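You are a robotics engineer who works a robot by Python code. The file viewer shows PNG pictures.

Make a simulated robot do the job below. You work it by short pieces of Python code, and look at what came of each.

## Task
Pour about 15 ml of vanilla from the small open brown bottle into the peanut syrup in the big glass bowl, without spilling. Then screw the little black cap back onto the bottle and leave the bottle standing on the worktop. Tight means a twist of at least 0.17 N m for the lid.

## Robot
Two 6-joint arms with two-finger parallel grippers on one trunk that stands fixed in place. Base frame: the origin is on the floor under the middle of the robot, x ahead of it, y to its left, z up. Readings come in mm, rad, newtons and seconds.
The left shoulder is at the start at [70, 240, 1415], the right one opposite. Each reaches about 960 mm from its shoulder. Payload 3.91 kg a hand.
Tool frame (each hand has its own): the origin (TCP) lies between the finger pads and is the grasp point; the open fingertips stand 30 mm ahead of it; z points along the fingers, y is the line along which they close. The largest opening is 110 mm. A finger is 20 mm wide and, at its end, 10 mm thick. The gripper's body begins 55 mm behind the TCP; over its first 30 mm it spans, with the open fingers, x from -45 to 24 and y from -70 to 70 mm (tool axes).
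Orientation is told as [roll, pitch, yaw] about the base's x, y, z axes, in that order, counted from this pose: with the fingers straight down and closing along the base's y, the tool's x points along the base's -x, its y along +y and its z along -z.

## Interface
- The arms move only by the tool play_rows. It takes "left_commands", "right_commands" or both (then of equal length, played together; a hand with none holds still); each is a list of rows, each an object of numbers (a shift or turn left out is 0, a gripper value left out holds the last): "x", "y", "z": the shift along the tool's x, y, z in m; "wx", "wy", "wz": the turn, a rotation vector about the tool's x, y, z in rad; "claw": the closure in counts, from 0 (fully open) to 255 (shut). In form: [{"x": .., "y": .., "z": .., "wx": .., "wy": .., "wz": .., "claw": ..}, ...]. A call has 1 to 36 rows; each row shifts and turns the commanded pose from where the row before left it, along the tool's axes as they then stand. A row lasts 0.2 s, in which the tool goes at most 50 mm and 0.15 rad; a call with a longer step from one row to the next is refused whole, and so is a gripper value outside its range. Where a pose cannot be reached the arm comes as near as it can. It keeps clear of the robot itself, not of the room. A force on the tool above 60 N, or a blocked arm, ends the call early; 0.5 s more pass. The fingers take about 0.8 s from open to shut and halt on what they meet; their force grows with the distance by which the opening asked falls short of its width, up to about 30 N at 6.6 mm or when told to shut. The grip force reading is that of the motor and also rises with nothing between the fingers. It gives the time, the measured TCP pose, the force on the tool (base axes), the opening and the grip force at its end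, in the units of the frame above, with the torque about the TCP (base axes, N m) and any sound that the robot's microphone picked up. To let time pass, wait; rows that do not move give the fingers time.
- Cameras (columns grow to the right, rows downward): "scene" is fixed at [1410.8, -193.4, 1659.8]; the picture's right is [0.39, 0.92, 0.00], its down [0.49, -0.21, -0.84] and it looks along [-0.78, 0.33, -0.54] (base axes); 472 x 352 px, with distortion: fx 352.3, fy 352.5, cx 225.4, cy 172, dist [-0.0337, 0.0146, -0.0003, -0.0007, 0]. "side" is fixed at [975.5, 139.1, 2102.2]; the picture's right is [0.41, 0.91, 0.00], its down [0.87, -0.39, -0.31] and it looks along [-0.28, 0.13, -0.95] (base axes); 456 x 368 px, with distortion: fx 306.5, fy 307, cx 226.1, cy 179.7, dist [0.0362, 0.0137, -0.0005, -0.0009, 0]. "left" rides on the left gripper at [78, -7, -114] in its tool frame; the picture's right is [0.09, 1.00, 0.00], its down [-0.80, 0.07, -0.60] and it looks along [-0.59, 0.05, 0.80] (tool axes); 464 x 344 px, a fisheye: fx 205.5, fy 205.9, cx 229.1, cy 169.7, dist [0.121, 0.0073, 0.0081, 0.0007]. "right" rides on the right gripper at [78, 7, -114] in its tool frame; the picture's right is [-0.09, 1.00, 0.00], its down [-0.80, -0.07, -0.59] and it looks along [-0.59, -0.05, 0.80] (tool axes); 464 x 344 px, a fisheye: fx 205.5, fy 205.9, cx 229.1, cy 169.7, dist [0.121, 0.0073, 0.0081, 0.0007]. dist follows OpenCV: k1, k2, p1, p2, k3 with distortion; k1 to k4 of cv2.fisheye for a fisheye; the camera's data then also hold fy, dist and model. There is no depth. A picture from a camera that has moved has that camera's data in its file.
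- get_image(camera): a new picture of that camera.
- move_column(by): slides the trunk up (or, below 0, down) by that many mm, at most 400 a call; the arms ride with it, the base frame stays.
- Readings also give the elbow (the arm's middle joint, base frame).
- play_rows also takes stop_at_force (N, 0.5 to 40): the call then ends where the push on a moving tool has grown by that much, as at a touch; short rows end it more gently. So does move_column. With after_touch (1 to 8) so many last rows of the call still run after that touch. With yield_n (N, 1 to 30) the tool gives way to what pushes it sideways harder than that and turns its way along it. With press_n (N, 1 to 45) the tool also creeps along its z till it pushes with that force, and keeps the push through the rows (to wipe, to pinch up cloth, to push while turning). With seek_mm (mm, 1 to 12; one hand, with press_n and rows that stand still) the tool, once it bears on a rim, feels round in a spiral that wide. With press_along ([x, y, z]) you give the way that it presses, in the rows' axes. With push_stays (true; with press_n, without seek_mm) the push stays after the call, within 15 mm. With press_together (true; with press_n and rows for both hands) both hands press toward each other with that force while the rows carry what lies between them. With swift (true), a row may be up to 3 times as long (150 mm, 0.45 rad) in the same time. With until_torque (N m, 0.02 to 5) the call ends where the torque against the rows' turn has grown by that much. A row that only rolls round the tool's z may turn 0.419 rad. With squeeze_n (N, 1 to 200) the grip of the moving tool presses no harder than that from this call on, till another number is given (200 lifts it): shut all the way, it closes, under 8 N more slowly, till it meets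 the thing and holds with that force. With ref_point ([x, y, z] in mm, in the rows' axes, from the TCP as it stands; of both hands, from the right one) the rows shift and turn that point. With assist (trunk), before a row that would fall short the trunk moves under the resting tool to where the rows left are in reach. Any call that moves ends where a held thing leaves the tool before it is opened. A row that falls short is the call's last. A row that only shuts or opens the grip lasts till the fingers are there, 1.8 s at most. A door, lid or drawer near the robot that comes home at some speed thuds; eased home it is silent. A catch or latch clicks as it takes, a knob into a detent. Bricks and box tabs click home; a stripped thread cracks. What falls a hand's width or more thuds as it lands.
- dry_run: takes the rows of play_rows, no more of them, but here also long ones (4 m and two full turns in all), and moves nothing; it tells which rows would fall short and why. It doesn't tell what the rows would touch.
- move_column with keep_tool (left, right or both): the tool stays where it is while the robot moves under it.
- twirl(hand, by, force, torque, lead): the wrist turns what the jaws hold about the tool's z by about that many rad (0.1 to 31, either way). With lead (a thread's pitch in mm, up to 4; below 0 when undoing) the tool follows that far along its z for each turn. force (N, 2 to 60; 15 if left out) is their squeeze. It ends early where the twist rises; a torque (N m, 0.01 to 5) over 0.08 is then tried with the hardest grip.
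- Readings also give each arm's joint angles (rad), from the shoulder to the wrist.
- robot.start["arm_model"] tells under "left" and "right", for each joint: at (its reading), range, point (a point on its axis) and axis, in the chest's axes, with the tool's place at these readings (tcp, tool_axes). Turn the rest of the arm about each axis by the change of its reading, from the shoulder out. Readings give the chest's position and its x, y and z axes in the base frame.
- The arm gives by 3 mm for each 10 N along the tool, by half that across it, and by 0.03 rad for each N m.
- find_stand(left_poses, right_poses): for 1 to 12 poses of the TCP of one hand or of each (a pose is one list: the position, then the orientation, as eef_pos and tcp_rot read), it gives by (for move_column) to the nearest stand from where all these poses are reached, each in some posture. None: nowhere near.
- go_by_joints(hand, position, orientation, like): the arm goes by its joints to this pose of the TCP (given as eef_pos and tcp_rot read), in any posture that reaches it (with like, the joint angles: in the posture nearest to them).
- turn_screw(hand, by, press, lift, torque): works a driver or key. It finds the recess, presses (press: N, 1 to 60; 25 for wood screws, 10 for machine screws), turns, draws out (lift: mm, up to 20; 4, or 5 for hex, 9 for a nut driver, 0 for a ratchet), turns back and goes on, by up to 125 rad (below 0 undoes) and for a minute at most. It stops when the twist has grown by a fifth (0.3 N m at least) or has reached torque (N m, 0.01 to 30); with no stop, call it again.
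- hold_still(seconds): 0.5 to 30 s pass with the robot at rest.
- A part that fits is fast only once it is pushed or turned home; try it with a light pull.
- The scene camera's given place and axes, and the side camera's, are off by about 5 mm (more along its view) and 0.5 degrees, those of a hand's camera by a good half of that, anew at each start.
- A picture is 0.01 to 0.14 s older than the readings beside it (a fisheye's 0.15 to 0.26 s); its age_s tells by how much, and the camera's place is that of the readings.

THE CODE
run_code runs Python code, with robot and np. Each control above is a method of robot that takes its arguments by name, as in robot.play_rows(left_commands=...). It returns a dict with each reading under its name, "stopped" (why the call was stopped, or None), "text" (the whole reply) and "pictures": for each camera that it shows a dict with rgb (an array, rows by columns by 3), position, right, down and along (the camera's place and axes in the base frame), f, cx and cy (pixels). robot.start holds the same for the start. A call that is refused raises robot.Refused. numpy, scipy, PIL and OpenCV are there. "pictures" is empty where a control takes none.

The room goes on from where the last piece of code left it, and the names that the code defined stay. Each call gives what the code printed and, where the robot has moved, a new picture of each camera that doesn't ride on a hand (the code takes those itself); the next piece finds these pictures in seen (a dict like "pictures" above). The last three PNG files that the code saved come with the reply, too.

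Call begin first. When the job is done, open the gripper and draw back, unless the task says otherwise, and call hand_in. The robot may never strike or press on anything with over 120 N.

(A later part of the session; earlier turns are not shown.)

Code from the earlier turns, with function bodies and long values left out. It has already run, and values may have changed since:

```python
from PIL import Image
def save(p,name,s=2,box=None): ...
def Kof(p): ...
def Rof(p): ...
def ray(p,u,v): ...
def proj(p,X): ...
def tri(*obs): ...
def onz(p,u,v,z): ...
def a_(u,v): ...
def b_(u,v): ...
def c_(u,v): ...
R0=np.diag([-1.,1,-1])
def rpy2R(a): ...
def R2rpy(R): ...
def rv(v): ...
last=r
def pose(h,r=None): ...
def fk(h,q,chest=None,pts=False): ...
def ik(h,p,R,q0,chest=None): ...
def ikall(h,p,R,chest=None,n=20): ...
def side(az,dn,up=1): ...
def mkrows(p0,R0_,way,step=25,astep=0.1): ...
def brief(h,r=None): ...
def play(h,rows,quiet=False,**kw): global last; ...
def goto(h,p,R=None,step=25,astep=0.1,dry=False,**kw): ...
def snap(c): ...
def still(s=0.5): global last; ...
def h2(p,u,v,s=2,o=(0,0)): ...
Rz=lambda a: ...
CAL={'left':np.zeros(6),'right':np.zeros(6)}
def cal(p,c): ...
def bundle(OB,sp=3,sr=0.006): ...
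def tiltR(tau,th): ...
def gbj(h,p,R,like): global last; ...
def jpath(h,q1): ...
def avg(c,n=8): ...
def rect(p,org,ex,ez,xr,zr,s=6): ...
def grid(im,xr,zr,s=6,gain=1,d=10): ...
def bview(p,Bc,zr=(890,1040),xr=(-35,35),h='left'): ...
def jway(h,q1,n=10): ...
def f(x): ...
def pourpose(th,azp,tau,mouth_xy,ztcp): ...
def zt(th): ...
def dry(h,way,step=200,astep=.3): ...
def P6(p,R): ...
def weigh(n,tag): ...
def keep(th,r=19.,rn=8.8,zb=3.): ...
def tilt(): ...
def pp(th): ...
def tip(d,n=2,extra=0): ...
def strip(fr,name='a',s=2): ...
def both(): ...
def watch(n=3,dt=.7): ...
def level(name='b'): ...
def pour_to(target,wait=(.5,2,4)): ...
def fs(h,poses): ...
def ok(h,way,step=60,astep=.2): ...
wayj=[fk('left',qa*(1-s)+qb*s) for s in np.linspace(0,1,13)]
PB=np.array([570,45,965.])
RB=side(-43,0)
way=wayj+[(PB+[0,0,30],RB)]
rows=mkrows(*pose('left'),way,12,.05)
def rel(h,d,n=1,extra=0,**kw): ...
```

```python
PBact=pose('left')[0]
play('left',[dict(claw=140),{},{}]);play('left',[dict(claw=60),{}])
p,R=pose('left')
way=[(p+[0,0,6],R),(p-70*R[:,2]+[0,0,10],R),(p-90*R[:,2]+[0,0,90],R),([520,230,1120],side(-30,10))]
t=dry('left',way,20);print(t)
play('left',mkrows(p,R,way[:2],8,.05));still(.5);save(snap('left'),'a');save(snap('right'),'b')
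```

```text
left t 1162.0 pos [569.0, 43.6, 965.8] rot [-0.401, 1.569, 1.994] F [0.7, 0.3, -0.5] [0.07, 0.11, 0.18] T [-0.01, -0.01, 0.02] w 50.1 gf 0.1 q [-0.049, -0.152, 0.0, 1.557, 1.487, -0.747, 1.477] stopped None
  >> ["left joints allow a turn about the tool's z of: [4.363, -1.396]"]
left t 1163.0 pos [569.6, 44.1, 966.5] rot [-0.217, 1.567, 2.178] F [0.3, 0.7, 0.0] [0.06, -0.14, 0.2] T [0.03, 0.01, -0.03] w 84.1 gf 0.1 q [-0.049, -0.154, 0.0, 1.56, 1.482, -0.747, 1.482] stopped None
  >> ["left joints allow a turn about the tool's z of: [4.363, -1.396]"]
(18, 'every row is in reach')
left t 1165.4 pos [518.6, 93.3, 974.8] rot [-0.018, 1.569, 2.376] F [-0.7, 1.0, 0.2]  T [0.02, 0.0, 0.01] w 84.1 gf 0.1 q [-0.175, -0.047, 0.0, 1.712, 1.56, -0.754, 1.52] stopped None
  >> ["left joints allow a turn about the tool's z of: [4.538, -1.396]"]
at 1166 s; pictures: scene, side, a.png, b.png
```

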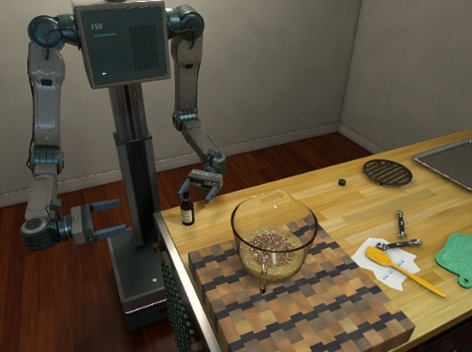

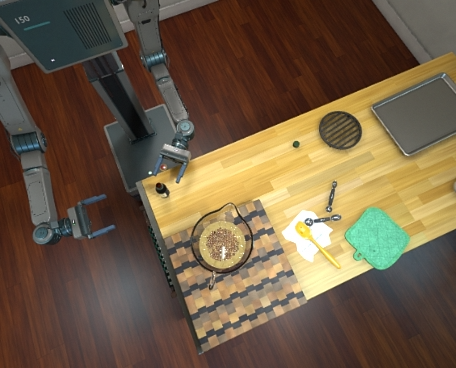

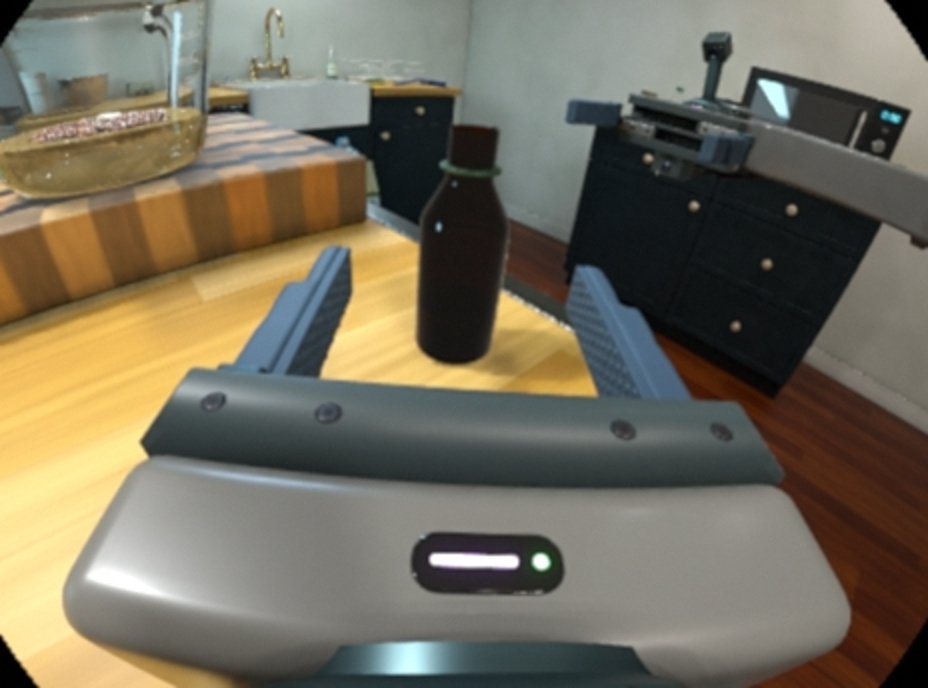

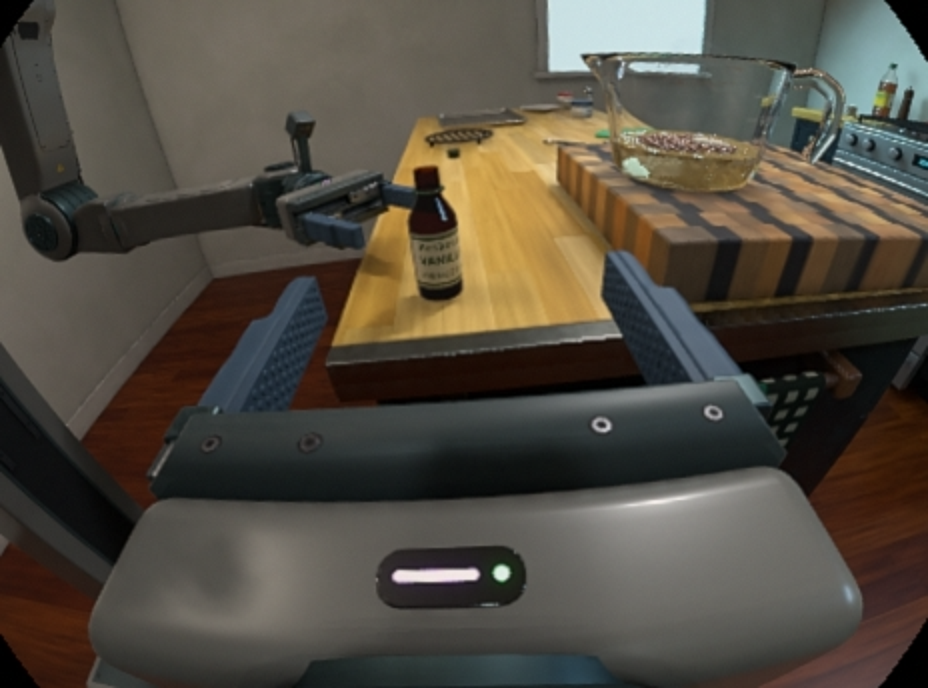

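```python
play('left',mkrows(*pose('left'),way[2:],15,.06))
for p in ([600,629,943],[600,629,1020],[600,629,1080],[640,450,1040],[665,250,1060],[665,90,1070],[509,576,1040]):
    print(p,[(q,round(float(m),2)) for q,m in ikall('left',np.array(p,float),R0,1440,n=24)])
```

```text
left t 1169.8 pos [521.3, 230.1, 1118.2] rot [0.008, 1.396, 2.619] F [-0.4, -0.1, -0.2]  T [0.0, -0.01, 0.01] w 84.1 gf 0.0 q [-0.176, 0.389, 0.0, 2.169, 0.93, -0.623, 2.656] stopped None
  >> ["left joints allow a turn about the tool's z of: [5.585, -0.349]"]
[600, 629, 943] [(array([ 0.612,  0.611,  0.   ,  0.774,  0.492, -1.494, -0.424]), 0.51), (array([ 0.612,  0.611,  0.   ,  0.774, -2.65 ,  1.494,  2.717]), 0.21)]
[600, 629, 1020] [(array([ 0.601,  0.672,  0.   ,  0.976,  0.544, -1.679, -0.358]), 0.33), (array([ 0.601,  0.672,  0.   ,  0.976, -2.598,  1.679,  2.783]), 0.22)]
[600, 629, 1080] [(array([ 0.63 ,  0.713,  0.   ,  1.078,  0.575, -1.805, -0.323]), 0.2), (array([ 0.631,  0.713,  0.   ,  1.078, -2.567,  1.805,  2.818]), 0.18)]
[640, 450, 1040] [(array([ 0.589,  0.406,  0.   ,  1.266,  0.353, -1.877, -0.124]), 0.13)]
[665, 250, 1060] [(array([ 0.634,  0.024,  0.   ,  1.353,  0.023, -1.987, -0.005]), 0.02)]
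[665, 90, 1070] [(array([ 0.659, -0.282,  0.   ,  1.288, -0.239, -1.958,  0.085]), 0.05)]
[509, 576, 1040] [(array([ 0.24 ,  0.828,  0.   ,  1.49 ,  0.817, -1.757, -0.06 ]), 0.25)]
at 1170 s; pictures: scene, side
```

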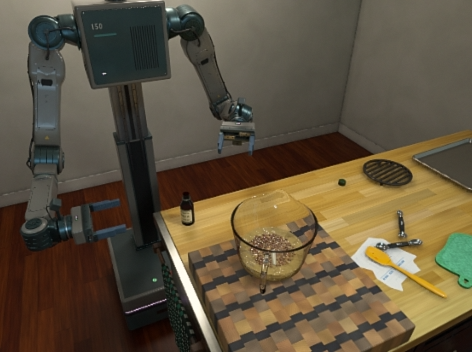

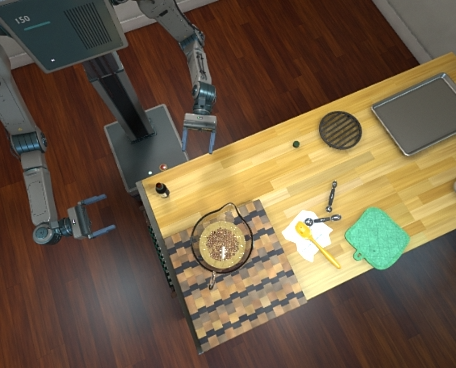

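```python
last=robot.move_column(by=26);print(last['chest position'],last['trunk travel left (down, up)'])
q,e,m=ik('left',np.array([590,600,1075.]),R0,[0.63,0.713,0,1.078,0.575,-1.805,-0.323]);print(q,e,m)
jpath('left',q)
way=jway('left',q,12);rows=mkrows(*pose('left'),way,35,0.13);print(len(rows))
t=robot.dry_run(left_commands=rows[:36])['text'];print(t)
```

```text
[3.5, -0.9, 1438.3] [-936.0, 4.0]
[ 0.559  0.707  0.     1.203  0.608 -1.838 -0.244] 1.71725675549792e-10 0.1694826724026821
[ 517.654  228.284 1145.528] [ 432.24   278.085 1241.99 ] [  21.956  393.961 1062.802]
[ 550.403  258.019 1105.656] [ 464.123  271.583 1212.673] [  57.353  408.805 1066.512]
[ 578.059  297.48  1073.384] [ 489.696  280.478 1178.187] [  91.661  423.379 1074.066]
[ 599.456  344.638 1050.1  ] [ 507.482  307.52  1146.244] [ 124.425  437.659 1085.278]
[ 613.559  396.909 1036.585] [ 517.227  351.362 1124.484] [ 155.22   451.624 1099.902]
[ 619.645  451.392 1032.979] [ 520.114  407.63  1118.179] [ 183.656  465.252 1117.644]
[ 617.456  505.136 1038.834] [ 518.489  470.807 1128.877] [ 209.386  478.522 1138.162]
[ 607.287  555.418 1053.24 ] [ 515.085  536.021 1154.251] [ 232.109  491.413 1161.073]
[ 590.  600. 1075.] [ 511.999  600.    1189.002] [ 251.579  503.907 1185.96 ]
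29
every row is in reach
at 1171 s; pictures: scene, side
```

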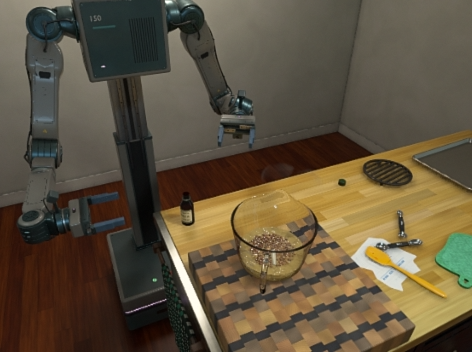

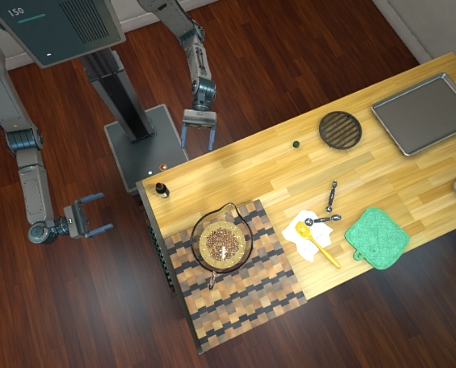

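```python
play('left',rows)
goto('left',[600,629,1000],R0,step=12);still(.7);C1=avg('left',4);save(C1,'a')
for xy in [(665,90),(672,90),(672,105),(680,100)]:
    print(xy,dry('left',[([650,400,1040],R0),([660,200,1050],R0),([xy[0],xy[1]+40,1068],R0),([*xy,1068],R0),([*xy,1035],R0),([*xy,1035],Rz(-90)@R0),([*xy,1035],Rz(0)@R0),([*xy,1035],Rz(90)@R0)],50,.4))
```

```text
left t 1178.0 pos [589.7, 600.5, 1075.5] rot [-0.008, 0.0, 0.004] F [-0.3, -0.1, -0.1]  T [0.05, 0.02, 0.0] w 84.1 gf 0.1 q [0.543, 0.717, 0.0, 1.234, 0.634, -1.847, -0.222] stopped None
  >> ["left joints allow a turn about the tool's z of: [2.793, -3.142]"]
left t 1179.9 pos [600.0, 628.1, 1001.1] rot [0.004, -0.006, -0.007] F [0.5, 0.2, 0.6]  T [0.0, 0.0, -0.01] w 84.1 gf 0.0 q [0.569, 0.667, 0.0, 0.99, 0.548, -1.649, -0.354] stopped None
  >> ["left joints allow a turn about the tool's z of: [2.618, -3.316]"]
(665, 90) (26, 'every row is in reach')
(672, 90) (26, 'every row is in reach')
(672, 105) (26, 'every row is in reach')
(680, 100) (26, 'every row is in reach')
at 1181 s; pictures: scene, side, a.png
```

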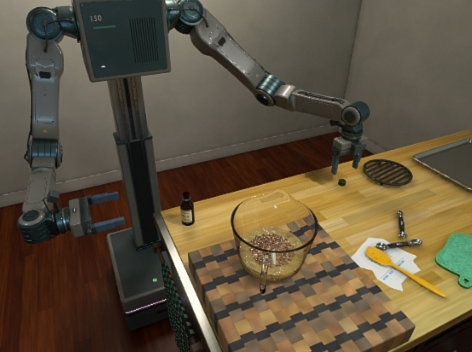

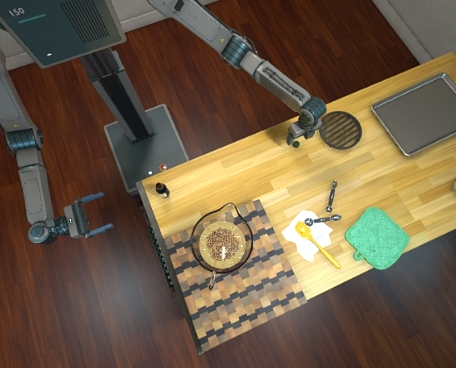

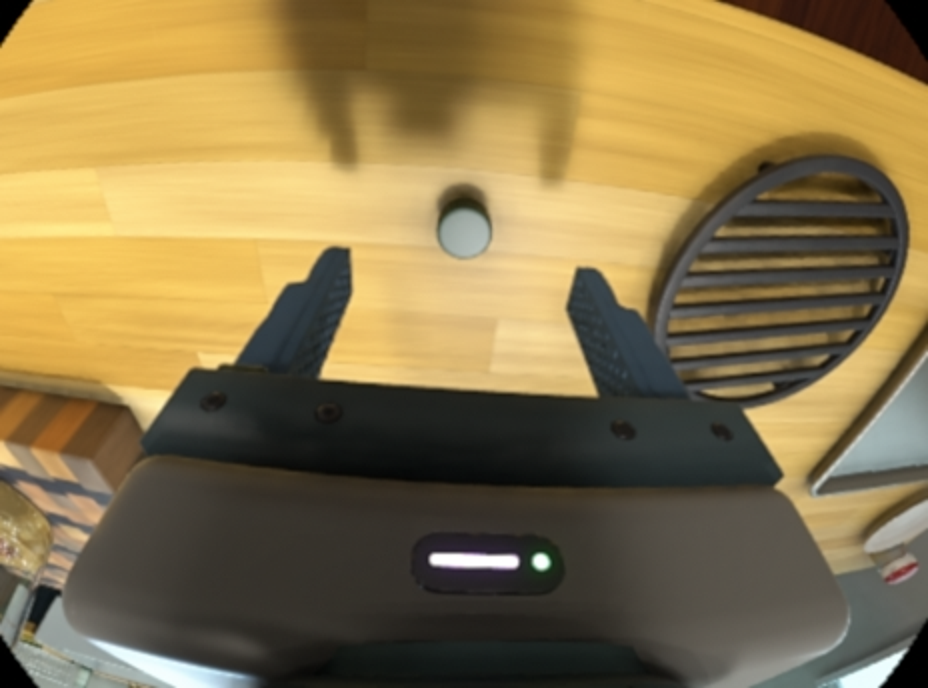

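```python
play('left',[dict(claw=140),{}],quiet=True)
CV=[]
for yaw in (90,0,-90):
    goto('left',[600,629,968],Rz(yaw)@R0,step=10,astep=.14,quiet=True);goto('left',[600,629,968],Rz(yaw)@R0,quiet=True);still(.7);brief('left');CV.append(avg('left',4))
def top(p,c,z,w=30,s=8,h='left'):
    return rect(cal(p,CAL[h]),np.r_[c[:2],z],np.array([1.,0,0]),np.array([0,1.,0]),(-w,w),(-w,w),s)
Image.fromarray(np.hstack([grid(top(p,[600,629],925,25),(-25,25),(-25,25),8) for p in CV])).save('a.png')
save(np.hstack([p['rgb'][90:170,195:270] for p in CV]),'b',6)
```

```text
left t 1187.1 pos [599.2, 629.5, 968.3] rot [0.0, 0.006, 1.568] F [0.2, 0.5, -1.0] [-0.01, -0.18, -0.19] T [0.0, -0.02, 0.03] w 49.7 gf 0.0 q [0.572, 0.642, 0.0, 0.902, 0.534, -1.576, 1.189] stopped None
left t 1191.5 pos [598.4, 628.9, 967.6] rot [-0.003, 0.001, 0.002] F [-0.1, 0.3, 0.0] [0.15, -0.25, 0.04] T [-0.03, -0.03, -0.01] w 49.7 gf 0.1 q [0.576, 0.642, 0.0, 0.899, 0.529, -1.578, -0.38] stopped None
left t 1196.0 pos [598.1, 627.6, 968.6] rot [0.005, 0.006, -1.568] F [-0.5, 0.2, 0.1] [0.17, 0.37, -0.02] T [-0.01, 0.0, -0.01] w 49.7 gf 0.1 q [0.562, 0.644, 0.0, 0.923, 0.532, -1.576, -1.939] stopped None
at 1196 s; pictures: scene, side, a.png, b.png
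```

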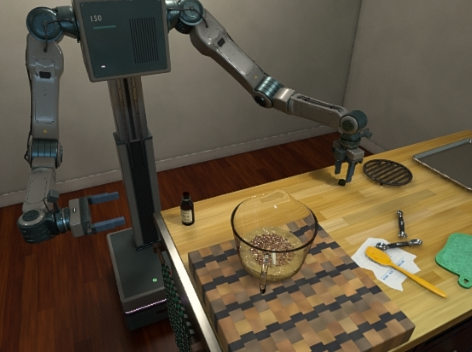

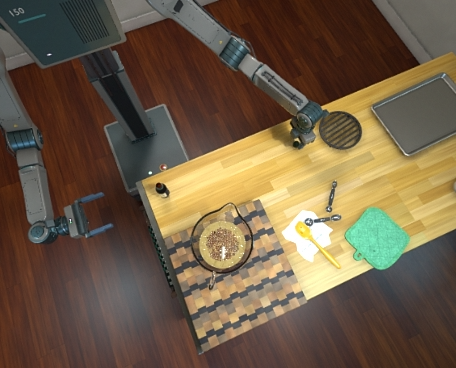

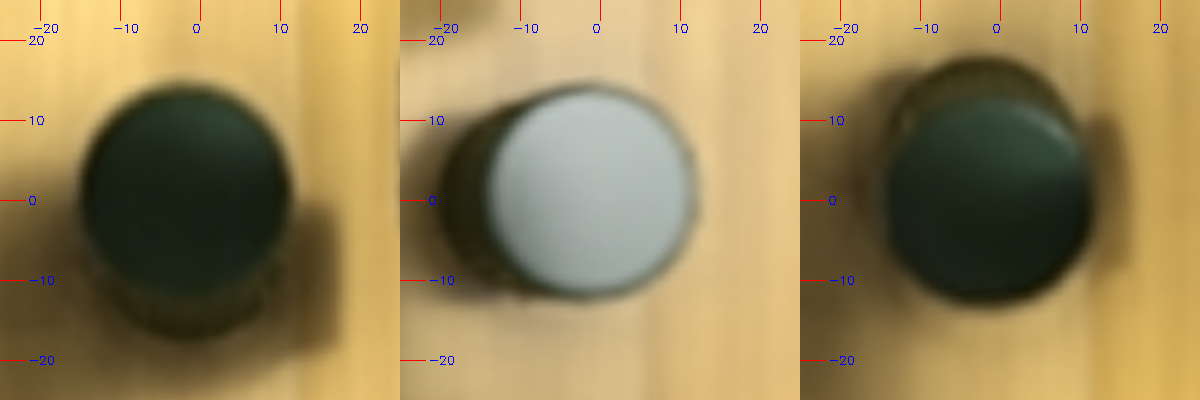

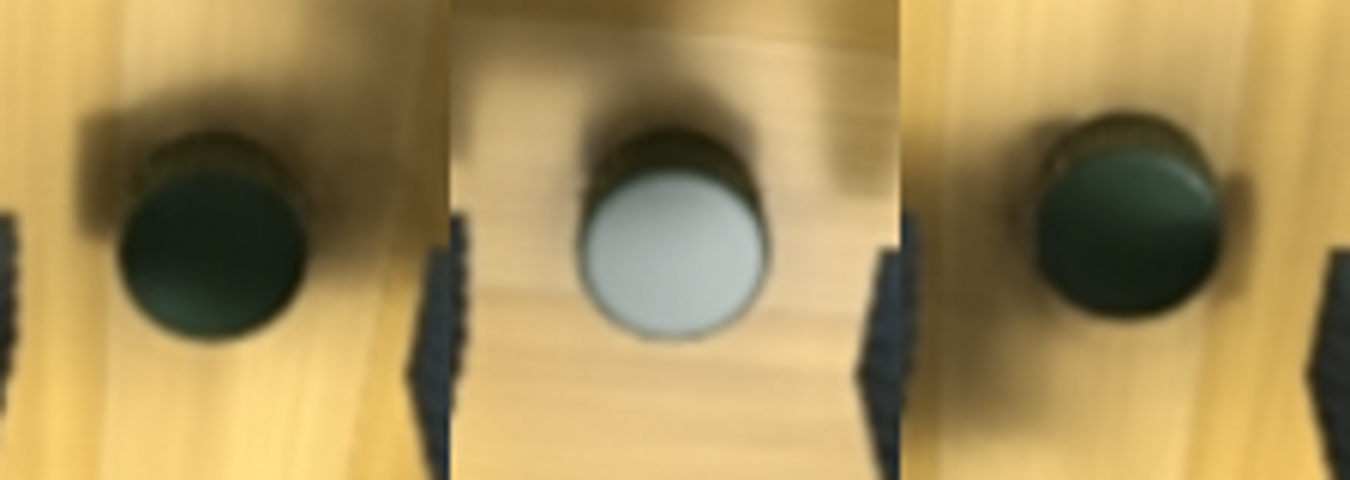

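```python
CP=np.array([598.5,629.6,0])
goto('left',CP+[0,0,960],R0,step=10,astep=.14,quiet=True);goto('left',CP+[0,0,950],R0,step=3);
goto('left',CP+[0,0,936],R0,step=1,stop_at_force=3);still(2);brief('left');save(snap('left'),'a')
```

```text
left t 1200.6 pos [596.9, 628.1, 951.1] rot [-0.002, 0.0, -0.003] F [-0.7, -0.6, 0.5]  T [-0.01, 0.02, -0.02] w 49.7 gf 0.1 q [0.569, 0.63, 0.0, 0.866, 0.522, -1.539, -0.398] stopped None
  >> ["left joints allow a turn about the tool's z of: [2.618, -3.316]"]
left t 1204.3 pos [599.1, 630.3, 940.2] rot [0.001, -0.002, 0.002] F [0.1, -0.6, 2.0]  T [0.01, -0.03, -0.01] w 49.7 gf 0.0 q [0.586, 0.62, 0.0, 0.815, 0.506, -1.506, -0.408] stopped stopped in row 16 (left hand): the force on the tool changed by as much as was asked; the commanded pose now lies on the row's line, as far along as the tool got
  >> ["left joints allow a turn about the tool's z of: [2.443, -3.316]", "stopped in row 16 (left hand): the force on the tool changed by as much as was asked; the commanded pose now lies on the row's line, as far along as the tool got"]
left t 1206.3 pos [599.1, 630.3, 940.2] rot [0.001, -0.002, 0.002] F [0.0, -0.6, 1.2] [0.5, -0.72, 2.23] T [0.04, -0.04, -0.03] w 50.0 gf 0.1 q [0.585, 0.62, 0.0, 0.817, 0.508, -1.506, -0.408] stopped None
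at 1206 s; pictures: scene, side, a.png
```

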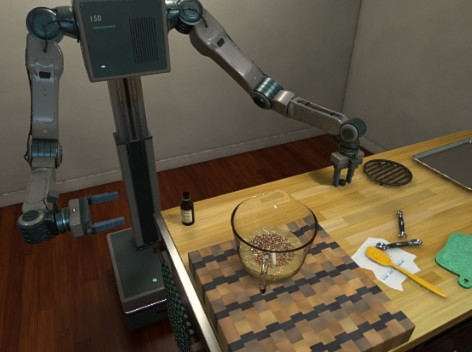

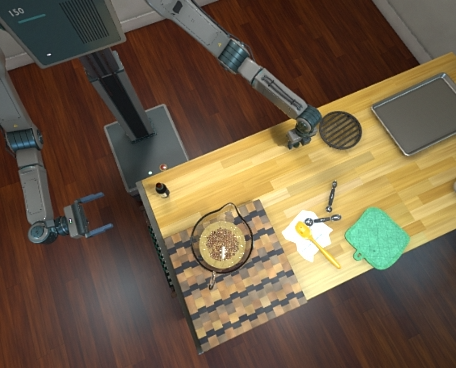

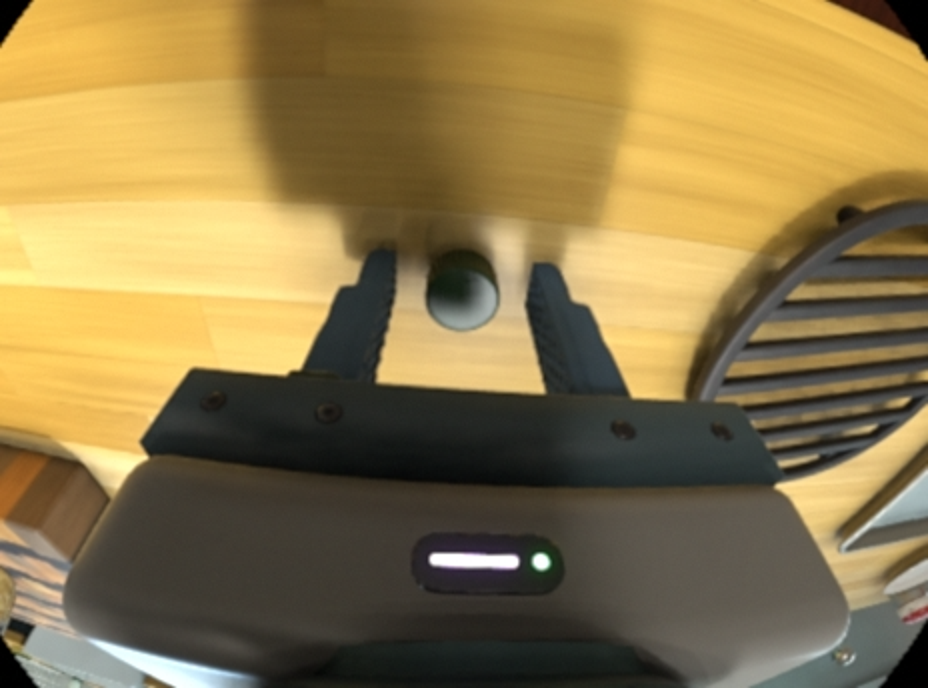

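```python
goto('left',CP+[0,0,943.3],R0,step=2);still(.5);brief('left')
p=pose('left')[0]
if np.linalg.norm(p-(CP+[0,0,943.3]))>.7: goto('left',CP+[0,0,943.3],R0,step=2);still(.5);brief('left')
play('left',[dict(claw=180),{}]);play('left',[dict(claw=255),{},{},{},{}],squeeze_n=20);still(1);brief('left');K0=avg('left',4);pK=pose('left')
goto('left',CP+[0,0,1000],R0,step=6);still(1);K1=avg('left',4)
def intool(p,z,w=25,s=8):
    P,R=p['tcp'];return rect(cal(p,CAL['left']),P+z*R[:,2],-R[:,0],R[:,1],(-w,w),(-w,w),s)
Image.fromarray(np.hstack([grid(intool(p,pK[0][2]-926.5),(-25,25),(-25,25),8) for p in (K0,K1)])).save('a.png');save(K1,'b')
```

```text
left t 1207.1 pos [598.2, 629.8, 942.6] rot [-0.001, 0.0, 0.004] F [-0.7, 0.5, 0.0]  T [-0.01, 0.0, 0.0] w 49.8 gf 0.0 q [0.579, 0.623, 0.0, 0.834, 0.513, -1.517, -0.401] stopped None
  >> ["left joints allow a turn about the tool's z of: [2.443, -3.316]"]
left t 1207.6 pos [598.2, 629.8, 942.5] rot [-0.001, 0.0, 0.002] F [-0.6, 0.0, 0.6] [-0.01, -0.28, -0.04] T [-0.02, 0.01, 0.01] w 49.8 gf 0.1 q [0.579, 0.623, 0.0, 0.834, 0.513, -1.518, -0.401] stopped None
left t 1208.0 pos [597.3, 630.8, 943.6] rot [-0.001, 0.0, 0.002] F [-0.1, 1.1, 0.2]  T [-0.02, 0.01, 0.02] w 49.8 gf 0.1 q [0.581, 0.623, 0.0, 0.833, 0.511, -1.518, -0.401] stopped None
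  >> ["left joints allow a turn about the tool's z of: [2.443, -3.316]"]
left t 1208.5 pos [597.4, 630.6, 943.8] rot [-0.001, 0.0, 0.002] F [-0.4, 0.7, -0.1] [-0.23, -0.44, -0.36] T [-0.01, 0.0, 0.01] w 49.8 gf 0.2 q [0.581, 0.623, 0.0, 0.833, 0.511, -1.52, -0.401] stopped None
left t 1209.6 pos [597.2, 630.8, 943.9] rot [0.001, 0.002, -0.004] F [0.7, 0.4, 0.3] [-0.05, 0.15, -0.15] T [-0.01, 0.0, 0.01] w 32.0 gf 0.1 q [0.579, 0.623, 0.0, 0.836, 0.51, -1.52, -0.407] stopped None
  >> ["left joints allow a turn about the tool's z of: [2.443, -3.316]"]
left t 1211.4 pos [599.6, 630.1, 944.0] rot [-0.001, 0.004, -0.004] F [-0.6, 0.1, 0.3] [-0.07, -0.11, 0.16] T [-0.02, -0.01, -0.01] w 26.2 gf 17.5 q [0.583, 0.621, 0.0, 0.833, 0.508, -1.522, -0.408] stopped None
  >> ["left joints allow a turn about the tool's z of: [2.443, -3.316]"]
left t 1212.4 pos [599.6, 630.1, 944.0] rot [-0.001, 0.004, -0.004] F [-0.7, -0.7, 0.1] [-0.17, -0.07, -0.02] T [0.0, 0.02, -0.02] w 26.2 gf 17.8 q [0.583, 0.621, 0.0, 0.833, 0.508, -1.522, -0.408] stopped None
left t 1214.9 pos [597.1, 627.2, 999.8] rot [0.007, 0.001, 0.002] F [-0.5, 0.1, -0.2]  T [0.0, -0.01, 0.0] w 26.2 gf 17.1 q [0.562, 0.668, 0.0, 0.998, 0.548, -1.655, -0.342] stopped None
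  >> ["left joints allow a turn about the tool's z of: [2.618, -3.316]"]
at 1216 s; pictures: scene, side, a.png, b.png
```

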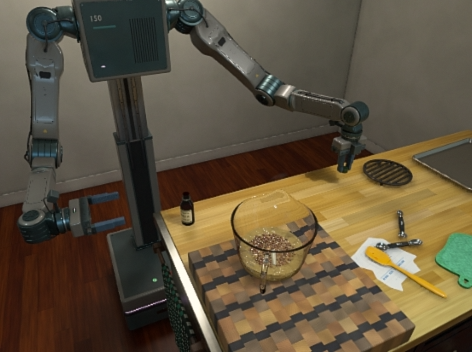

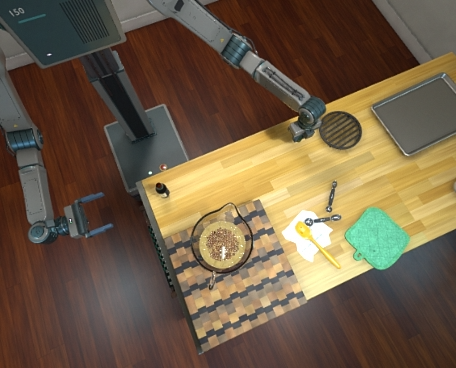

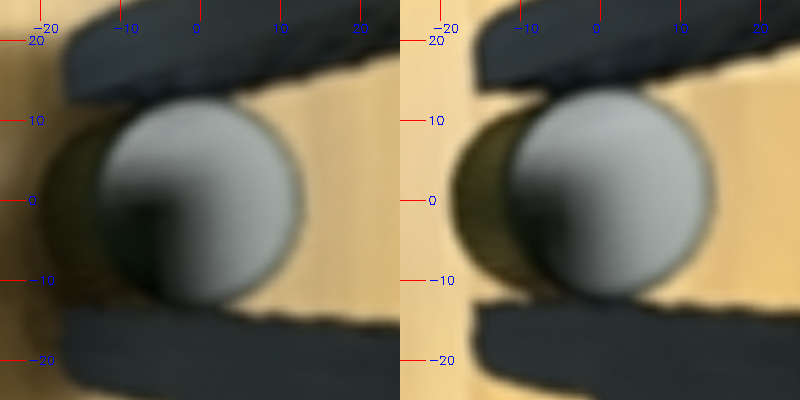

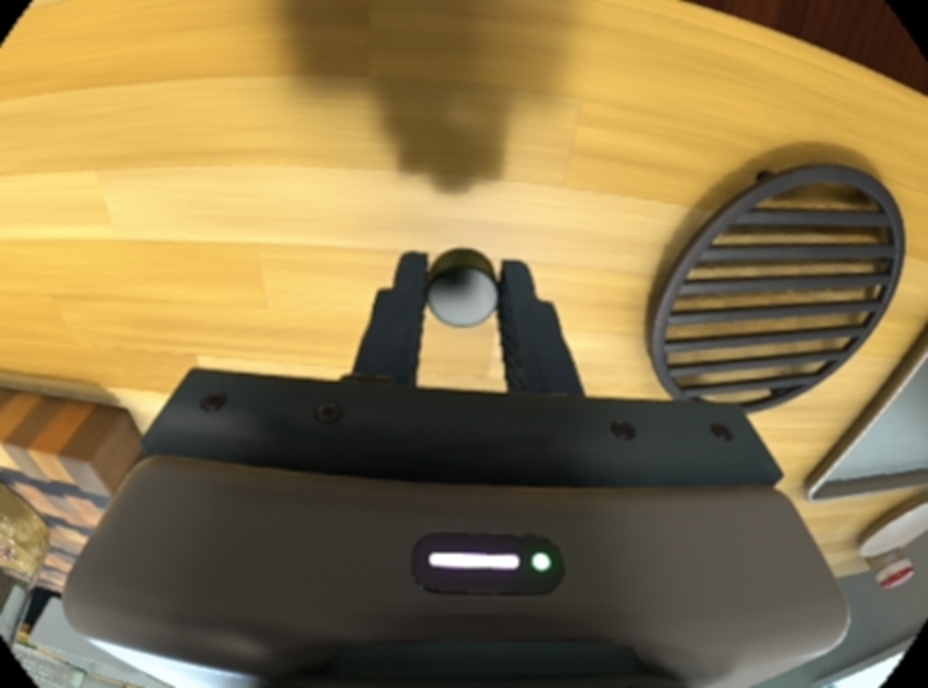

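```python
RH=side(85,5);zh=RH[:,2];B2=np.array([569.2,43.8,962.])
way=[(B2-130*zh+[0,0,30],RH),(B2-80*zh,RH),(B2,RH),(B2+[0,0,12],RH),([630,50,974],RH),([668,92,974],RH),([668,92,962],RH)]
print(dry('right',way,30))
play('right',mkrows(*pose('right'),way[:2],10,.05));still(.7);H1=avg('right',4);save(H1,'a')
Image.fromarray(grid(bview(H1,B2,h='right'),(-35,35),(890,1040),gain=1.5)).save('b.png')
```

```text
(17, 'every row is in reach')
right t 1220.8 pos [562.5, -36.7, 968.9] rot [0.002, 1.481, -1.657] F [-0.4, 0.0, 0.5]  T [-0.01, 0.0, -0.02] w 109.8 gf 0.0 q [0.243, -0.024, 0.0, 1.222, 1.468, -1.466, 1.47] stopped None
  >> ["right joints allow a turn about the tool's z of: [1.396, -4.363]"]
at 1222 s; pictures: scene, side, a.png, b.png
```

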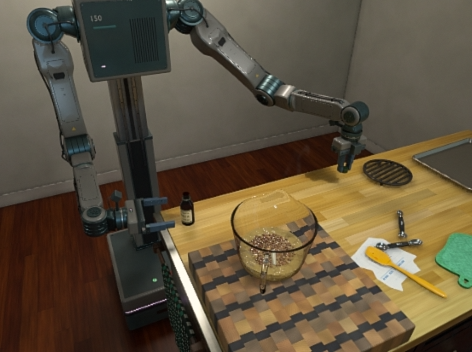

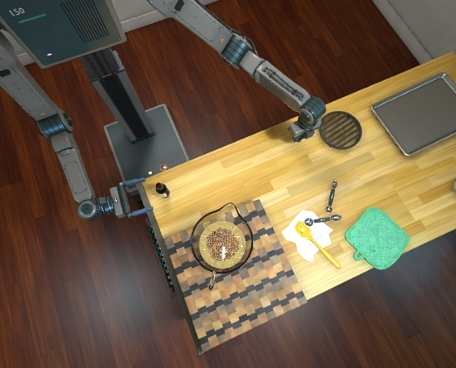

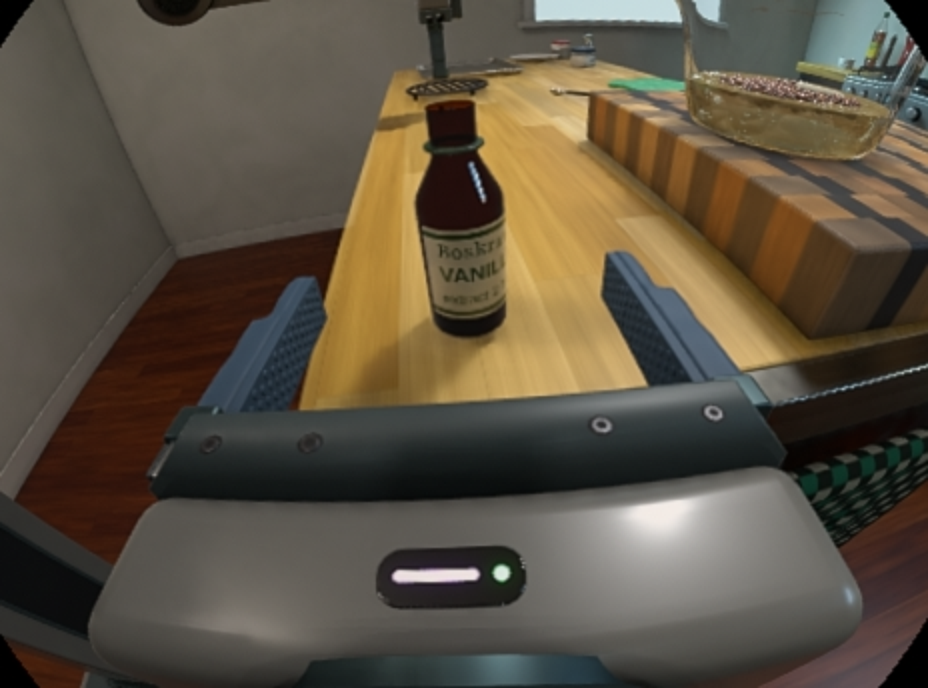

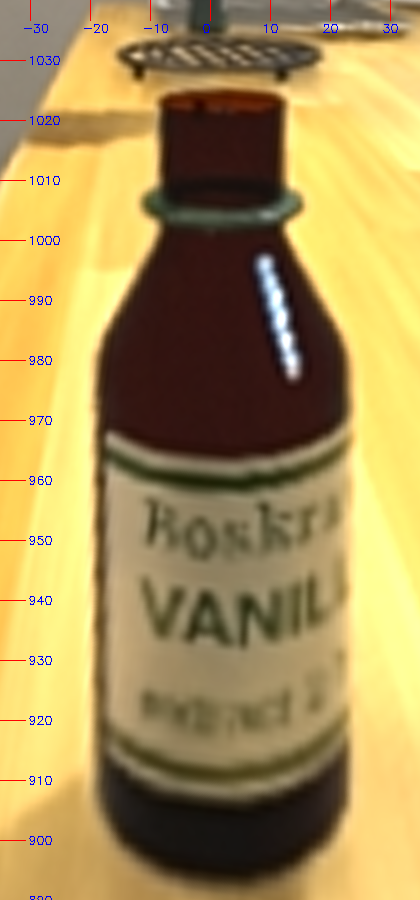

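```python
goto('right',B2+[0.7,0,0],RH,step=6,stop_at_force=5);goto('right',B2+[0.7,0,0],RH,step=3,quiet=True)
play('right',[dict(claw=125),{}]);still(.7);H2=avg('right',4);save(H2,'a',5,(150,50,310,210))
P,R=H2['tcp'];im=rect(H2,P+10*R[:,0],R[:,1],R[:,2],(-45,45),(-30,50),8);Image.fromarray(grid(im,(-45,45),(-30,50),8,gain=2)).save('b.png')
```

```text
right t 1225.3 pos [569.7, 43.9, 961.0] rot [0.022, 1.488, -1.635] F [-0.7, 0.5, 1.1]  T [0.02, -0.07, 0.01] w 109.8 gf 0.1 q [0.276, -0.161, 0.0, 1.129, 1.358, -1.403, 1.417] stopped None
  >> ["right joints allow a turn about the tool's z of: [1.571, -4.363]"]
right t 1226.9 pos [569.7, 44.4, 962.7] rot [-0.011, 1.481, -1.673] F [0.1, 0.1, 0.0] [-0.3, -0.21, -0.13] T [0.02, -0.01, 0.0] w 55.7 gf 0.1 q [0.276, -0.162, 0.0, 1.136, 1.349, -1.403, 1.428] stopped None
  >> ["right joints allow a turn about the tool's z of: [1.571, -4.363]"]
at 1228 s; pictures: scene, side, a.png, b.png
```

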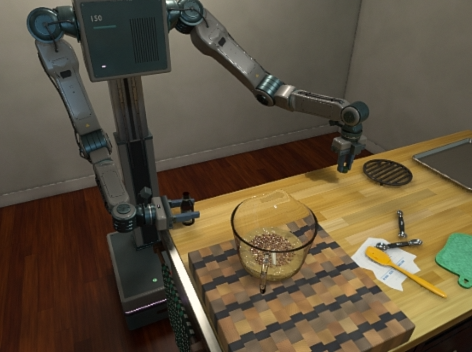

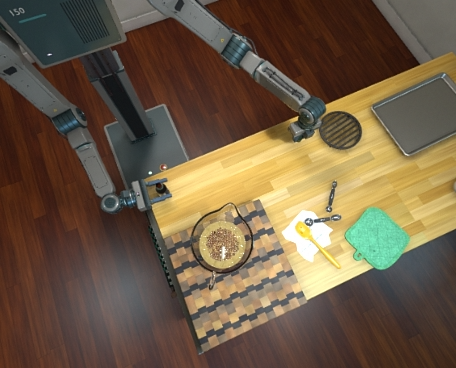

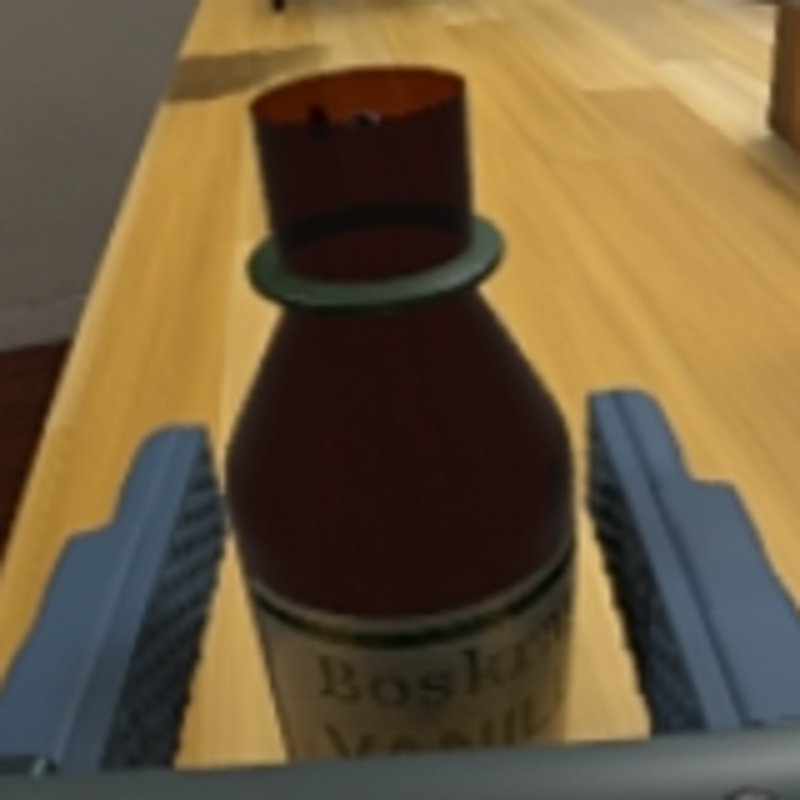

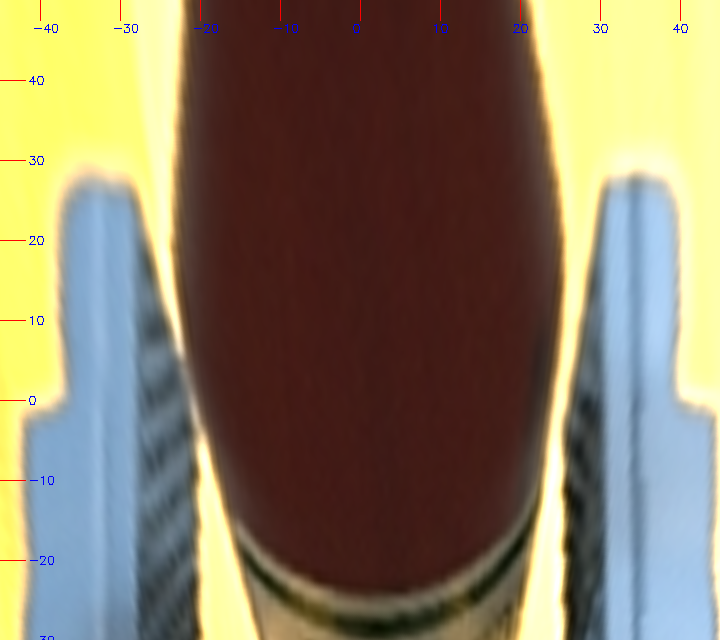

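```python
play('right',[dict(claw=150),{}],quiet=True);play('right',[dict(claw=255),{},{},{},{}],squeeze_n=30);still(1);brief('right');pH,RHg=pose('right');H3=avg('right',4)
B3=np.array([668,92,pH[2]])
play('right',mkrows(pH,RHg,[(pH+[0,0,14],RHg),([630,52,pH[2]+14],RHg),(B3+[0,0,14],RHg)],7,.05));still(.5)
goto('right',B3+[0,0,4],RHg,step=3);still(2);brief('right');H4=avg('right',4);save(H4,'a')
print(np.abs(H4['f32'][60:190,200:260]-H3['f32'][60:190,200:260]).mean())
```

```text
right t 1230.0 pos [571.0, 43.8, 962.3] rot [-0.056, 1.478, -1.714] F [-0.8, -0.4, 1.5] [-0.53, 0.01, 0.47] T [0.02, 0.07, -0.01] w 41.3 gf 29.8 q [0.278, -0.162, 0.0, 1.136, 1.347, -1.403, 1.433] stopped None
  >> ["right joints allow a turn about the tool's z of: [1.571, -4.363]"]
right t 1231.0 pos [571.0, 43.8, 962.3] rot [-0.052, 1.478, -1.712] F [-0.2, -0.3, 1.6] [-0.72, -0.36, 1.61] T [0.02, 0.06, 0.01] w 41.3 gf 29.5 q [0.278, -0.162, 0.0, 1.136, 1.347, -1.403, 1.433] stopped None
right t 1235.4 pos [668.9, 92.4, 977.7] rot [-0.038, 1.477, -1.695] F [-0.5, -0.1, -0.3]  T [0.03, -0.07, -0.02] w 41.3 gf 30.1 q [0.6, -0.202, 0.0, 0.667, 1.382, -1.302, 1.293] stopped None
  >> ["right joints allow a turn about the tool's z of: [1.571, -4.189]"]
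right t 1237.9 pos [666.5, 90.8, 966.9] rot [-0.034, 1.479, -1.694] F [-0.2, 0.3, 0.2]  T [0.03, 0.01, -0.01] w 41.3 gf 29.4 q [0.613, -0.199, 0.0, 0.616, 1.396, -1.297, 1.255] stopped None
  >> ["right joints allow a turn about the tool's z of: [1.745, -4.189]"]
right t 1239.9 pos [666.3, 90.8, 966.9] rot [-0.038, 1.478, -1.697] F [0.7, -0.4, -0.5] [0.14, -0.12, -0.9] T [-0.02, -0.03, 0.03] w 41.3 gf 29.8 q [0.613, -0.197, 0.0, 0.616, 1.396, -1.297, 1.255] stopped None
6.1423397
at 1240 s; pictures: scene, side, a.png
```

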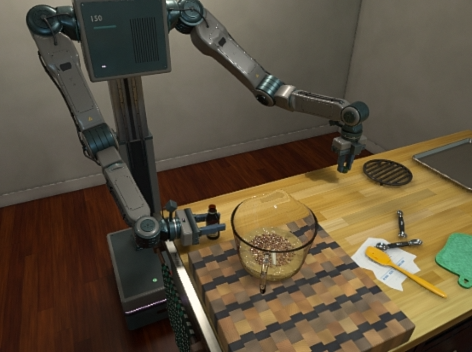

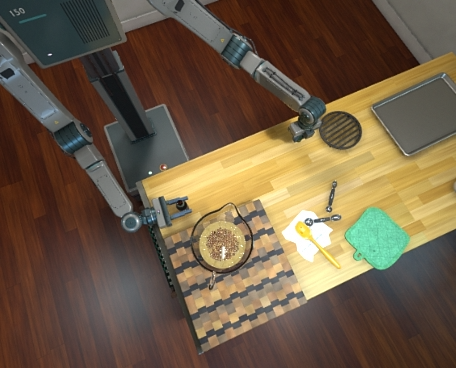

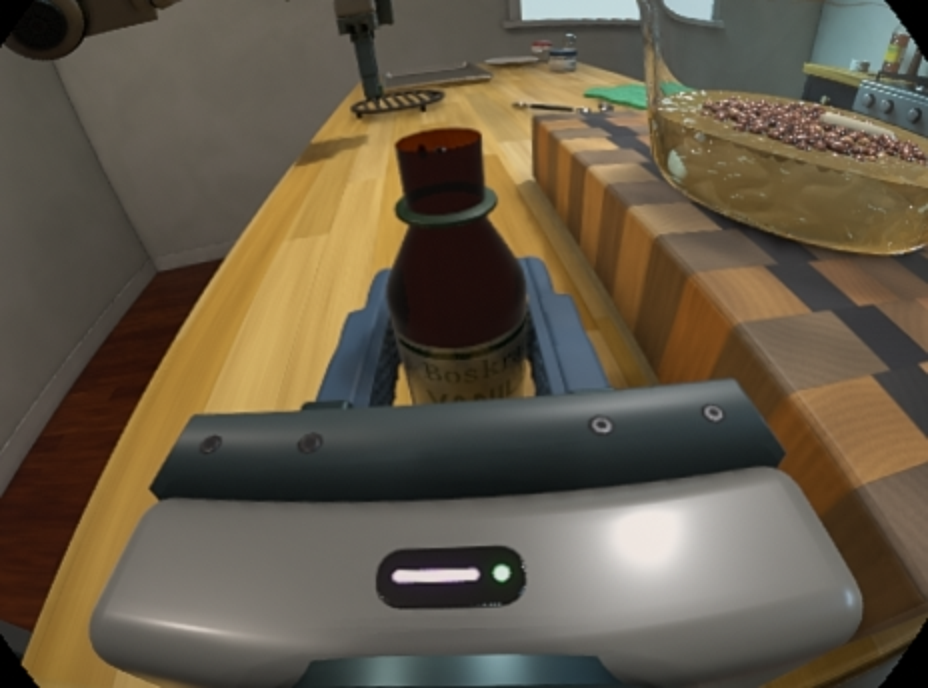

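```python
for k in range(9):
    rel('right',[0,0,-1.0 if k<3 else -.6],quiet=True);still(1.5);print(last['right_eef_pos'],last['right_mean force'])
    if last['right_mean force'][2]>0.5: break
ps=[pose('right',still(.5))[0] for k in range(3)];B3=np.mean(ps,0);print(B3)
way=[([620,500,1040],R0),([650,350,1045],R0),([660,220,1060],R0),([B3[0],B3[1]+45,1070],R0)]
t=dry('left',way,30);print(t)
if 'every' in t[1]:
    play('left',mkrows(*pose('left'),way,15,.05));still(1);N1=avg('left',4);save(N1,'a');save(snap('right'),'b')
```

```text
[666.6, 90.8, 965.9] [-0.08, 0.04, -0.98]
[666.3, 90.1, 964.2] [-0.11, 0.06, -0.8]
[666.3, 92.3, 963.4] [0.03, -0.1, -1.0]
[666.3, 92.3, 963.4] [0.03, 0.04, -1.02]
[666.4, 91.5, 962.9] [0.35, 0.0, -1.04]
[666.3, 91.2, 962.9] [0.46, 0.22, -0.69]
[666.4, 91.3, 962.9] [-0.76, -0.81, 2.68]
[666.4    91.367 962.9  ]
(19, 'every row is in reach')
left t 1263.7 pos [665.1, 137.4, 1072.4] rot [-0.002, -0.002, 0.003] F [1.0, -0.3, -0.8]  T [0.01, -0.02, 0.0] w 26.2 gf 17.2 q [0.644, -0.204, 0.0, 1.361, -0.178, -2.004, 0.051] stopped None
  >> ["left joints allow a turn about the tool's z of: [2.967, -2.967]"]
at 1265 s; pictures: scene, side, a.png, b.png
```

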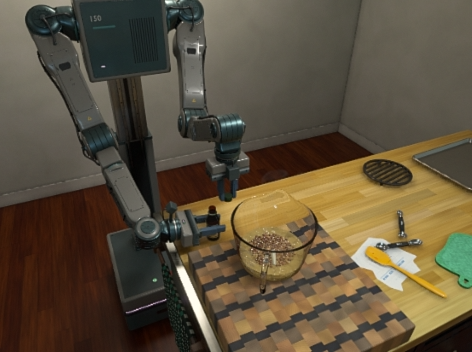

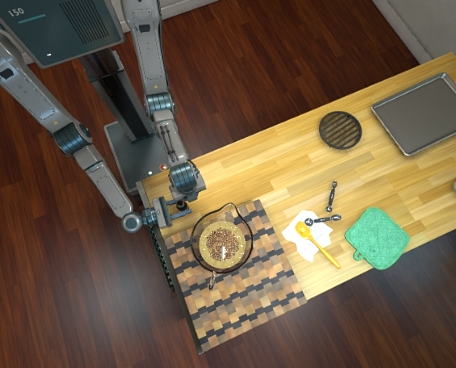

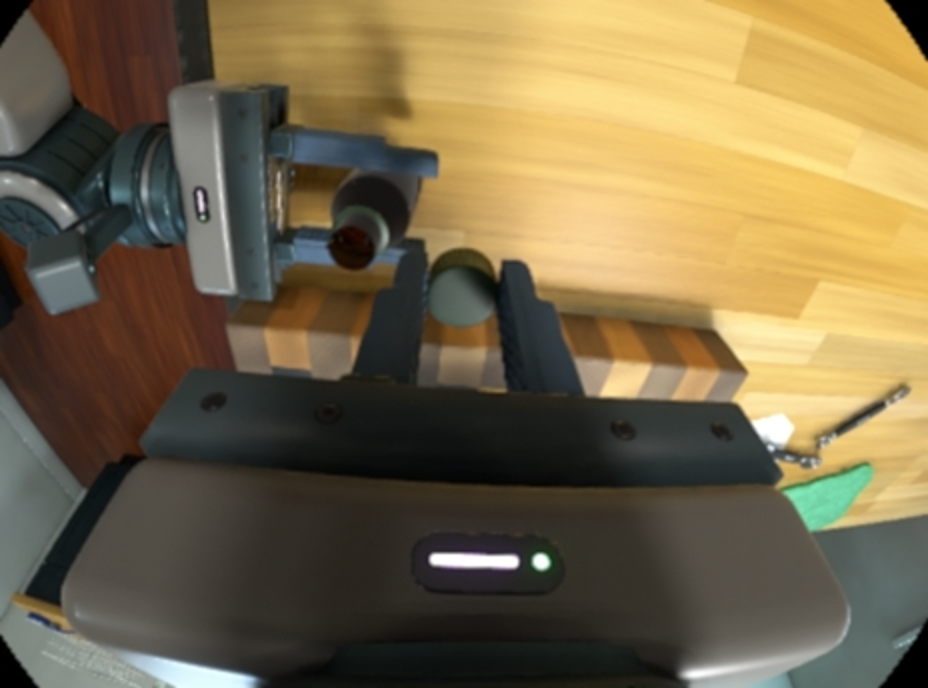

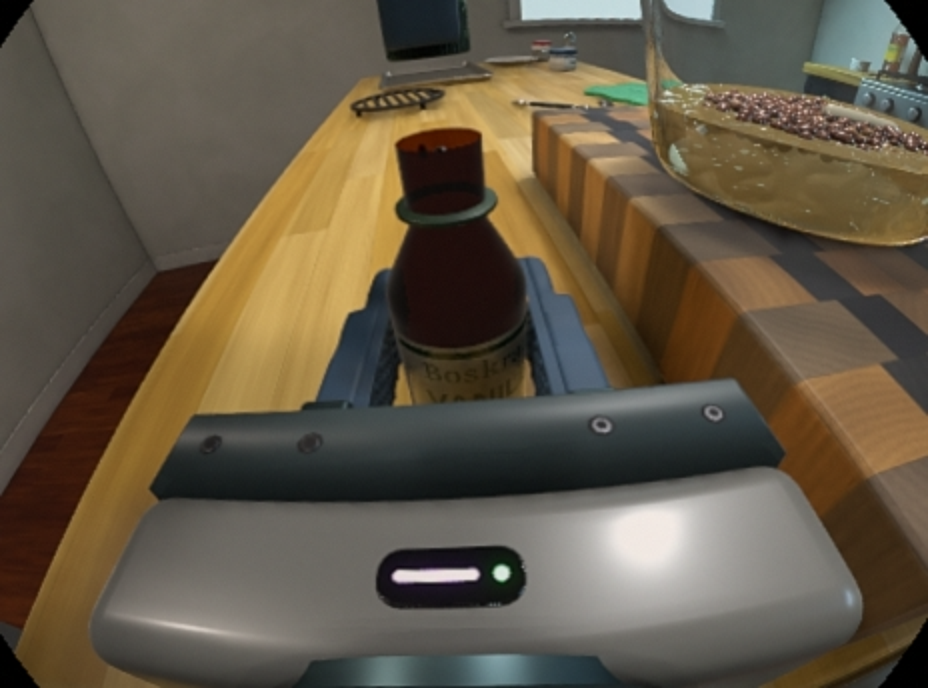

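```python
Image.fromarray(grid(top(N1,B3,1022.5,25),(-25,25),(-25,25),8,gain=1.5)).save('c.png')
print(onz(*h2(cal(N1,CAL['left']),352,248),1022.5))
goto('left',[B3[0],B3[1],1064],R0,step=6);still(1);brief('left')
def look():
    N=avg('left',4);H=avg('right',4)
    a=grid(bview(H,B3,zr=(995,1060),xr=(-30,30),h='right'),(-30,30),(995,1060),gain=2)
    p=cal(N,CAL['left']);d=np.r_[B3[:2]-p['position'][:2],0];d/=np.linalg.norm(d)
    b=grid(bview(N,B3,zr=(965,1030),xr=(-30,30)),(-30,30),(965,1030),gain=2)
    save(np.hstack([a,b]),'a',2);save(np.hstack([N['rgb'][85:185,180:280],H['rgb'][15:115,170:270]]),'b',6);return N,H
N2,H5=look()
```

```text
[ 665.212   89.335 1022.5  ]
left t 1266.8 pos [665.5, 92.6, 1062.9] rot [-0.002, -0.002, -0.006] F [-0.6, -0.1, -0.1]  T [-0.01, -0.01, -0.01] w 26.2 gf 17.5 q [0.642, -0.286, 0.0, 1.309, -0.246, -1.955, 0.073] stopped None
  >> ["left joints allow a turn about the tool's z of: [2.967, -2.793]"]
left t 1267.8 pos [665.4, 92.5, 1062.7] rot [-0.003, -0.002, -0.006] F [0.8, 0.8, 0.1] [0.19, 0.08, -0.02] T [-0.04, -0.03, 0.0] w 26.2 gf 17.7 q [0.642, -0.286, 0.0, 1.309, -0.244, -1.955, 0.073] stopped None
at 1268 s; pictures: scene, side, c.png, a.png, b.png
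```

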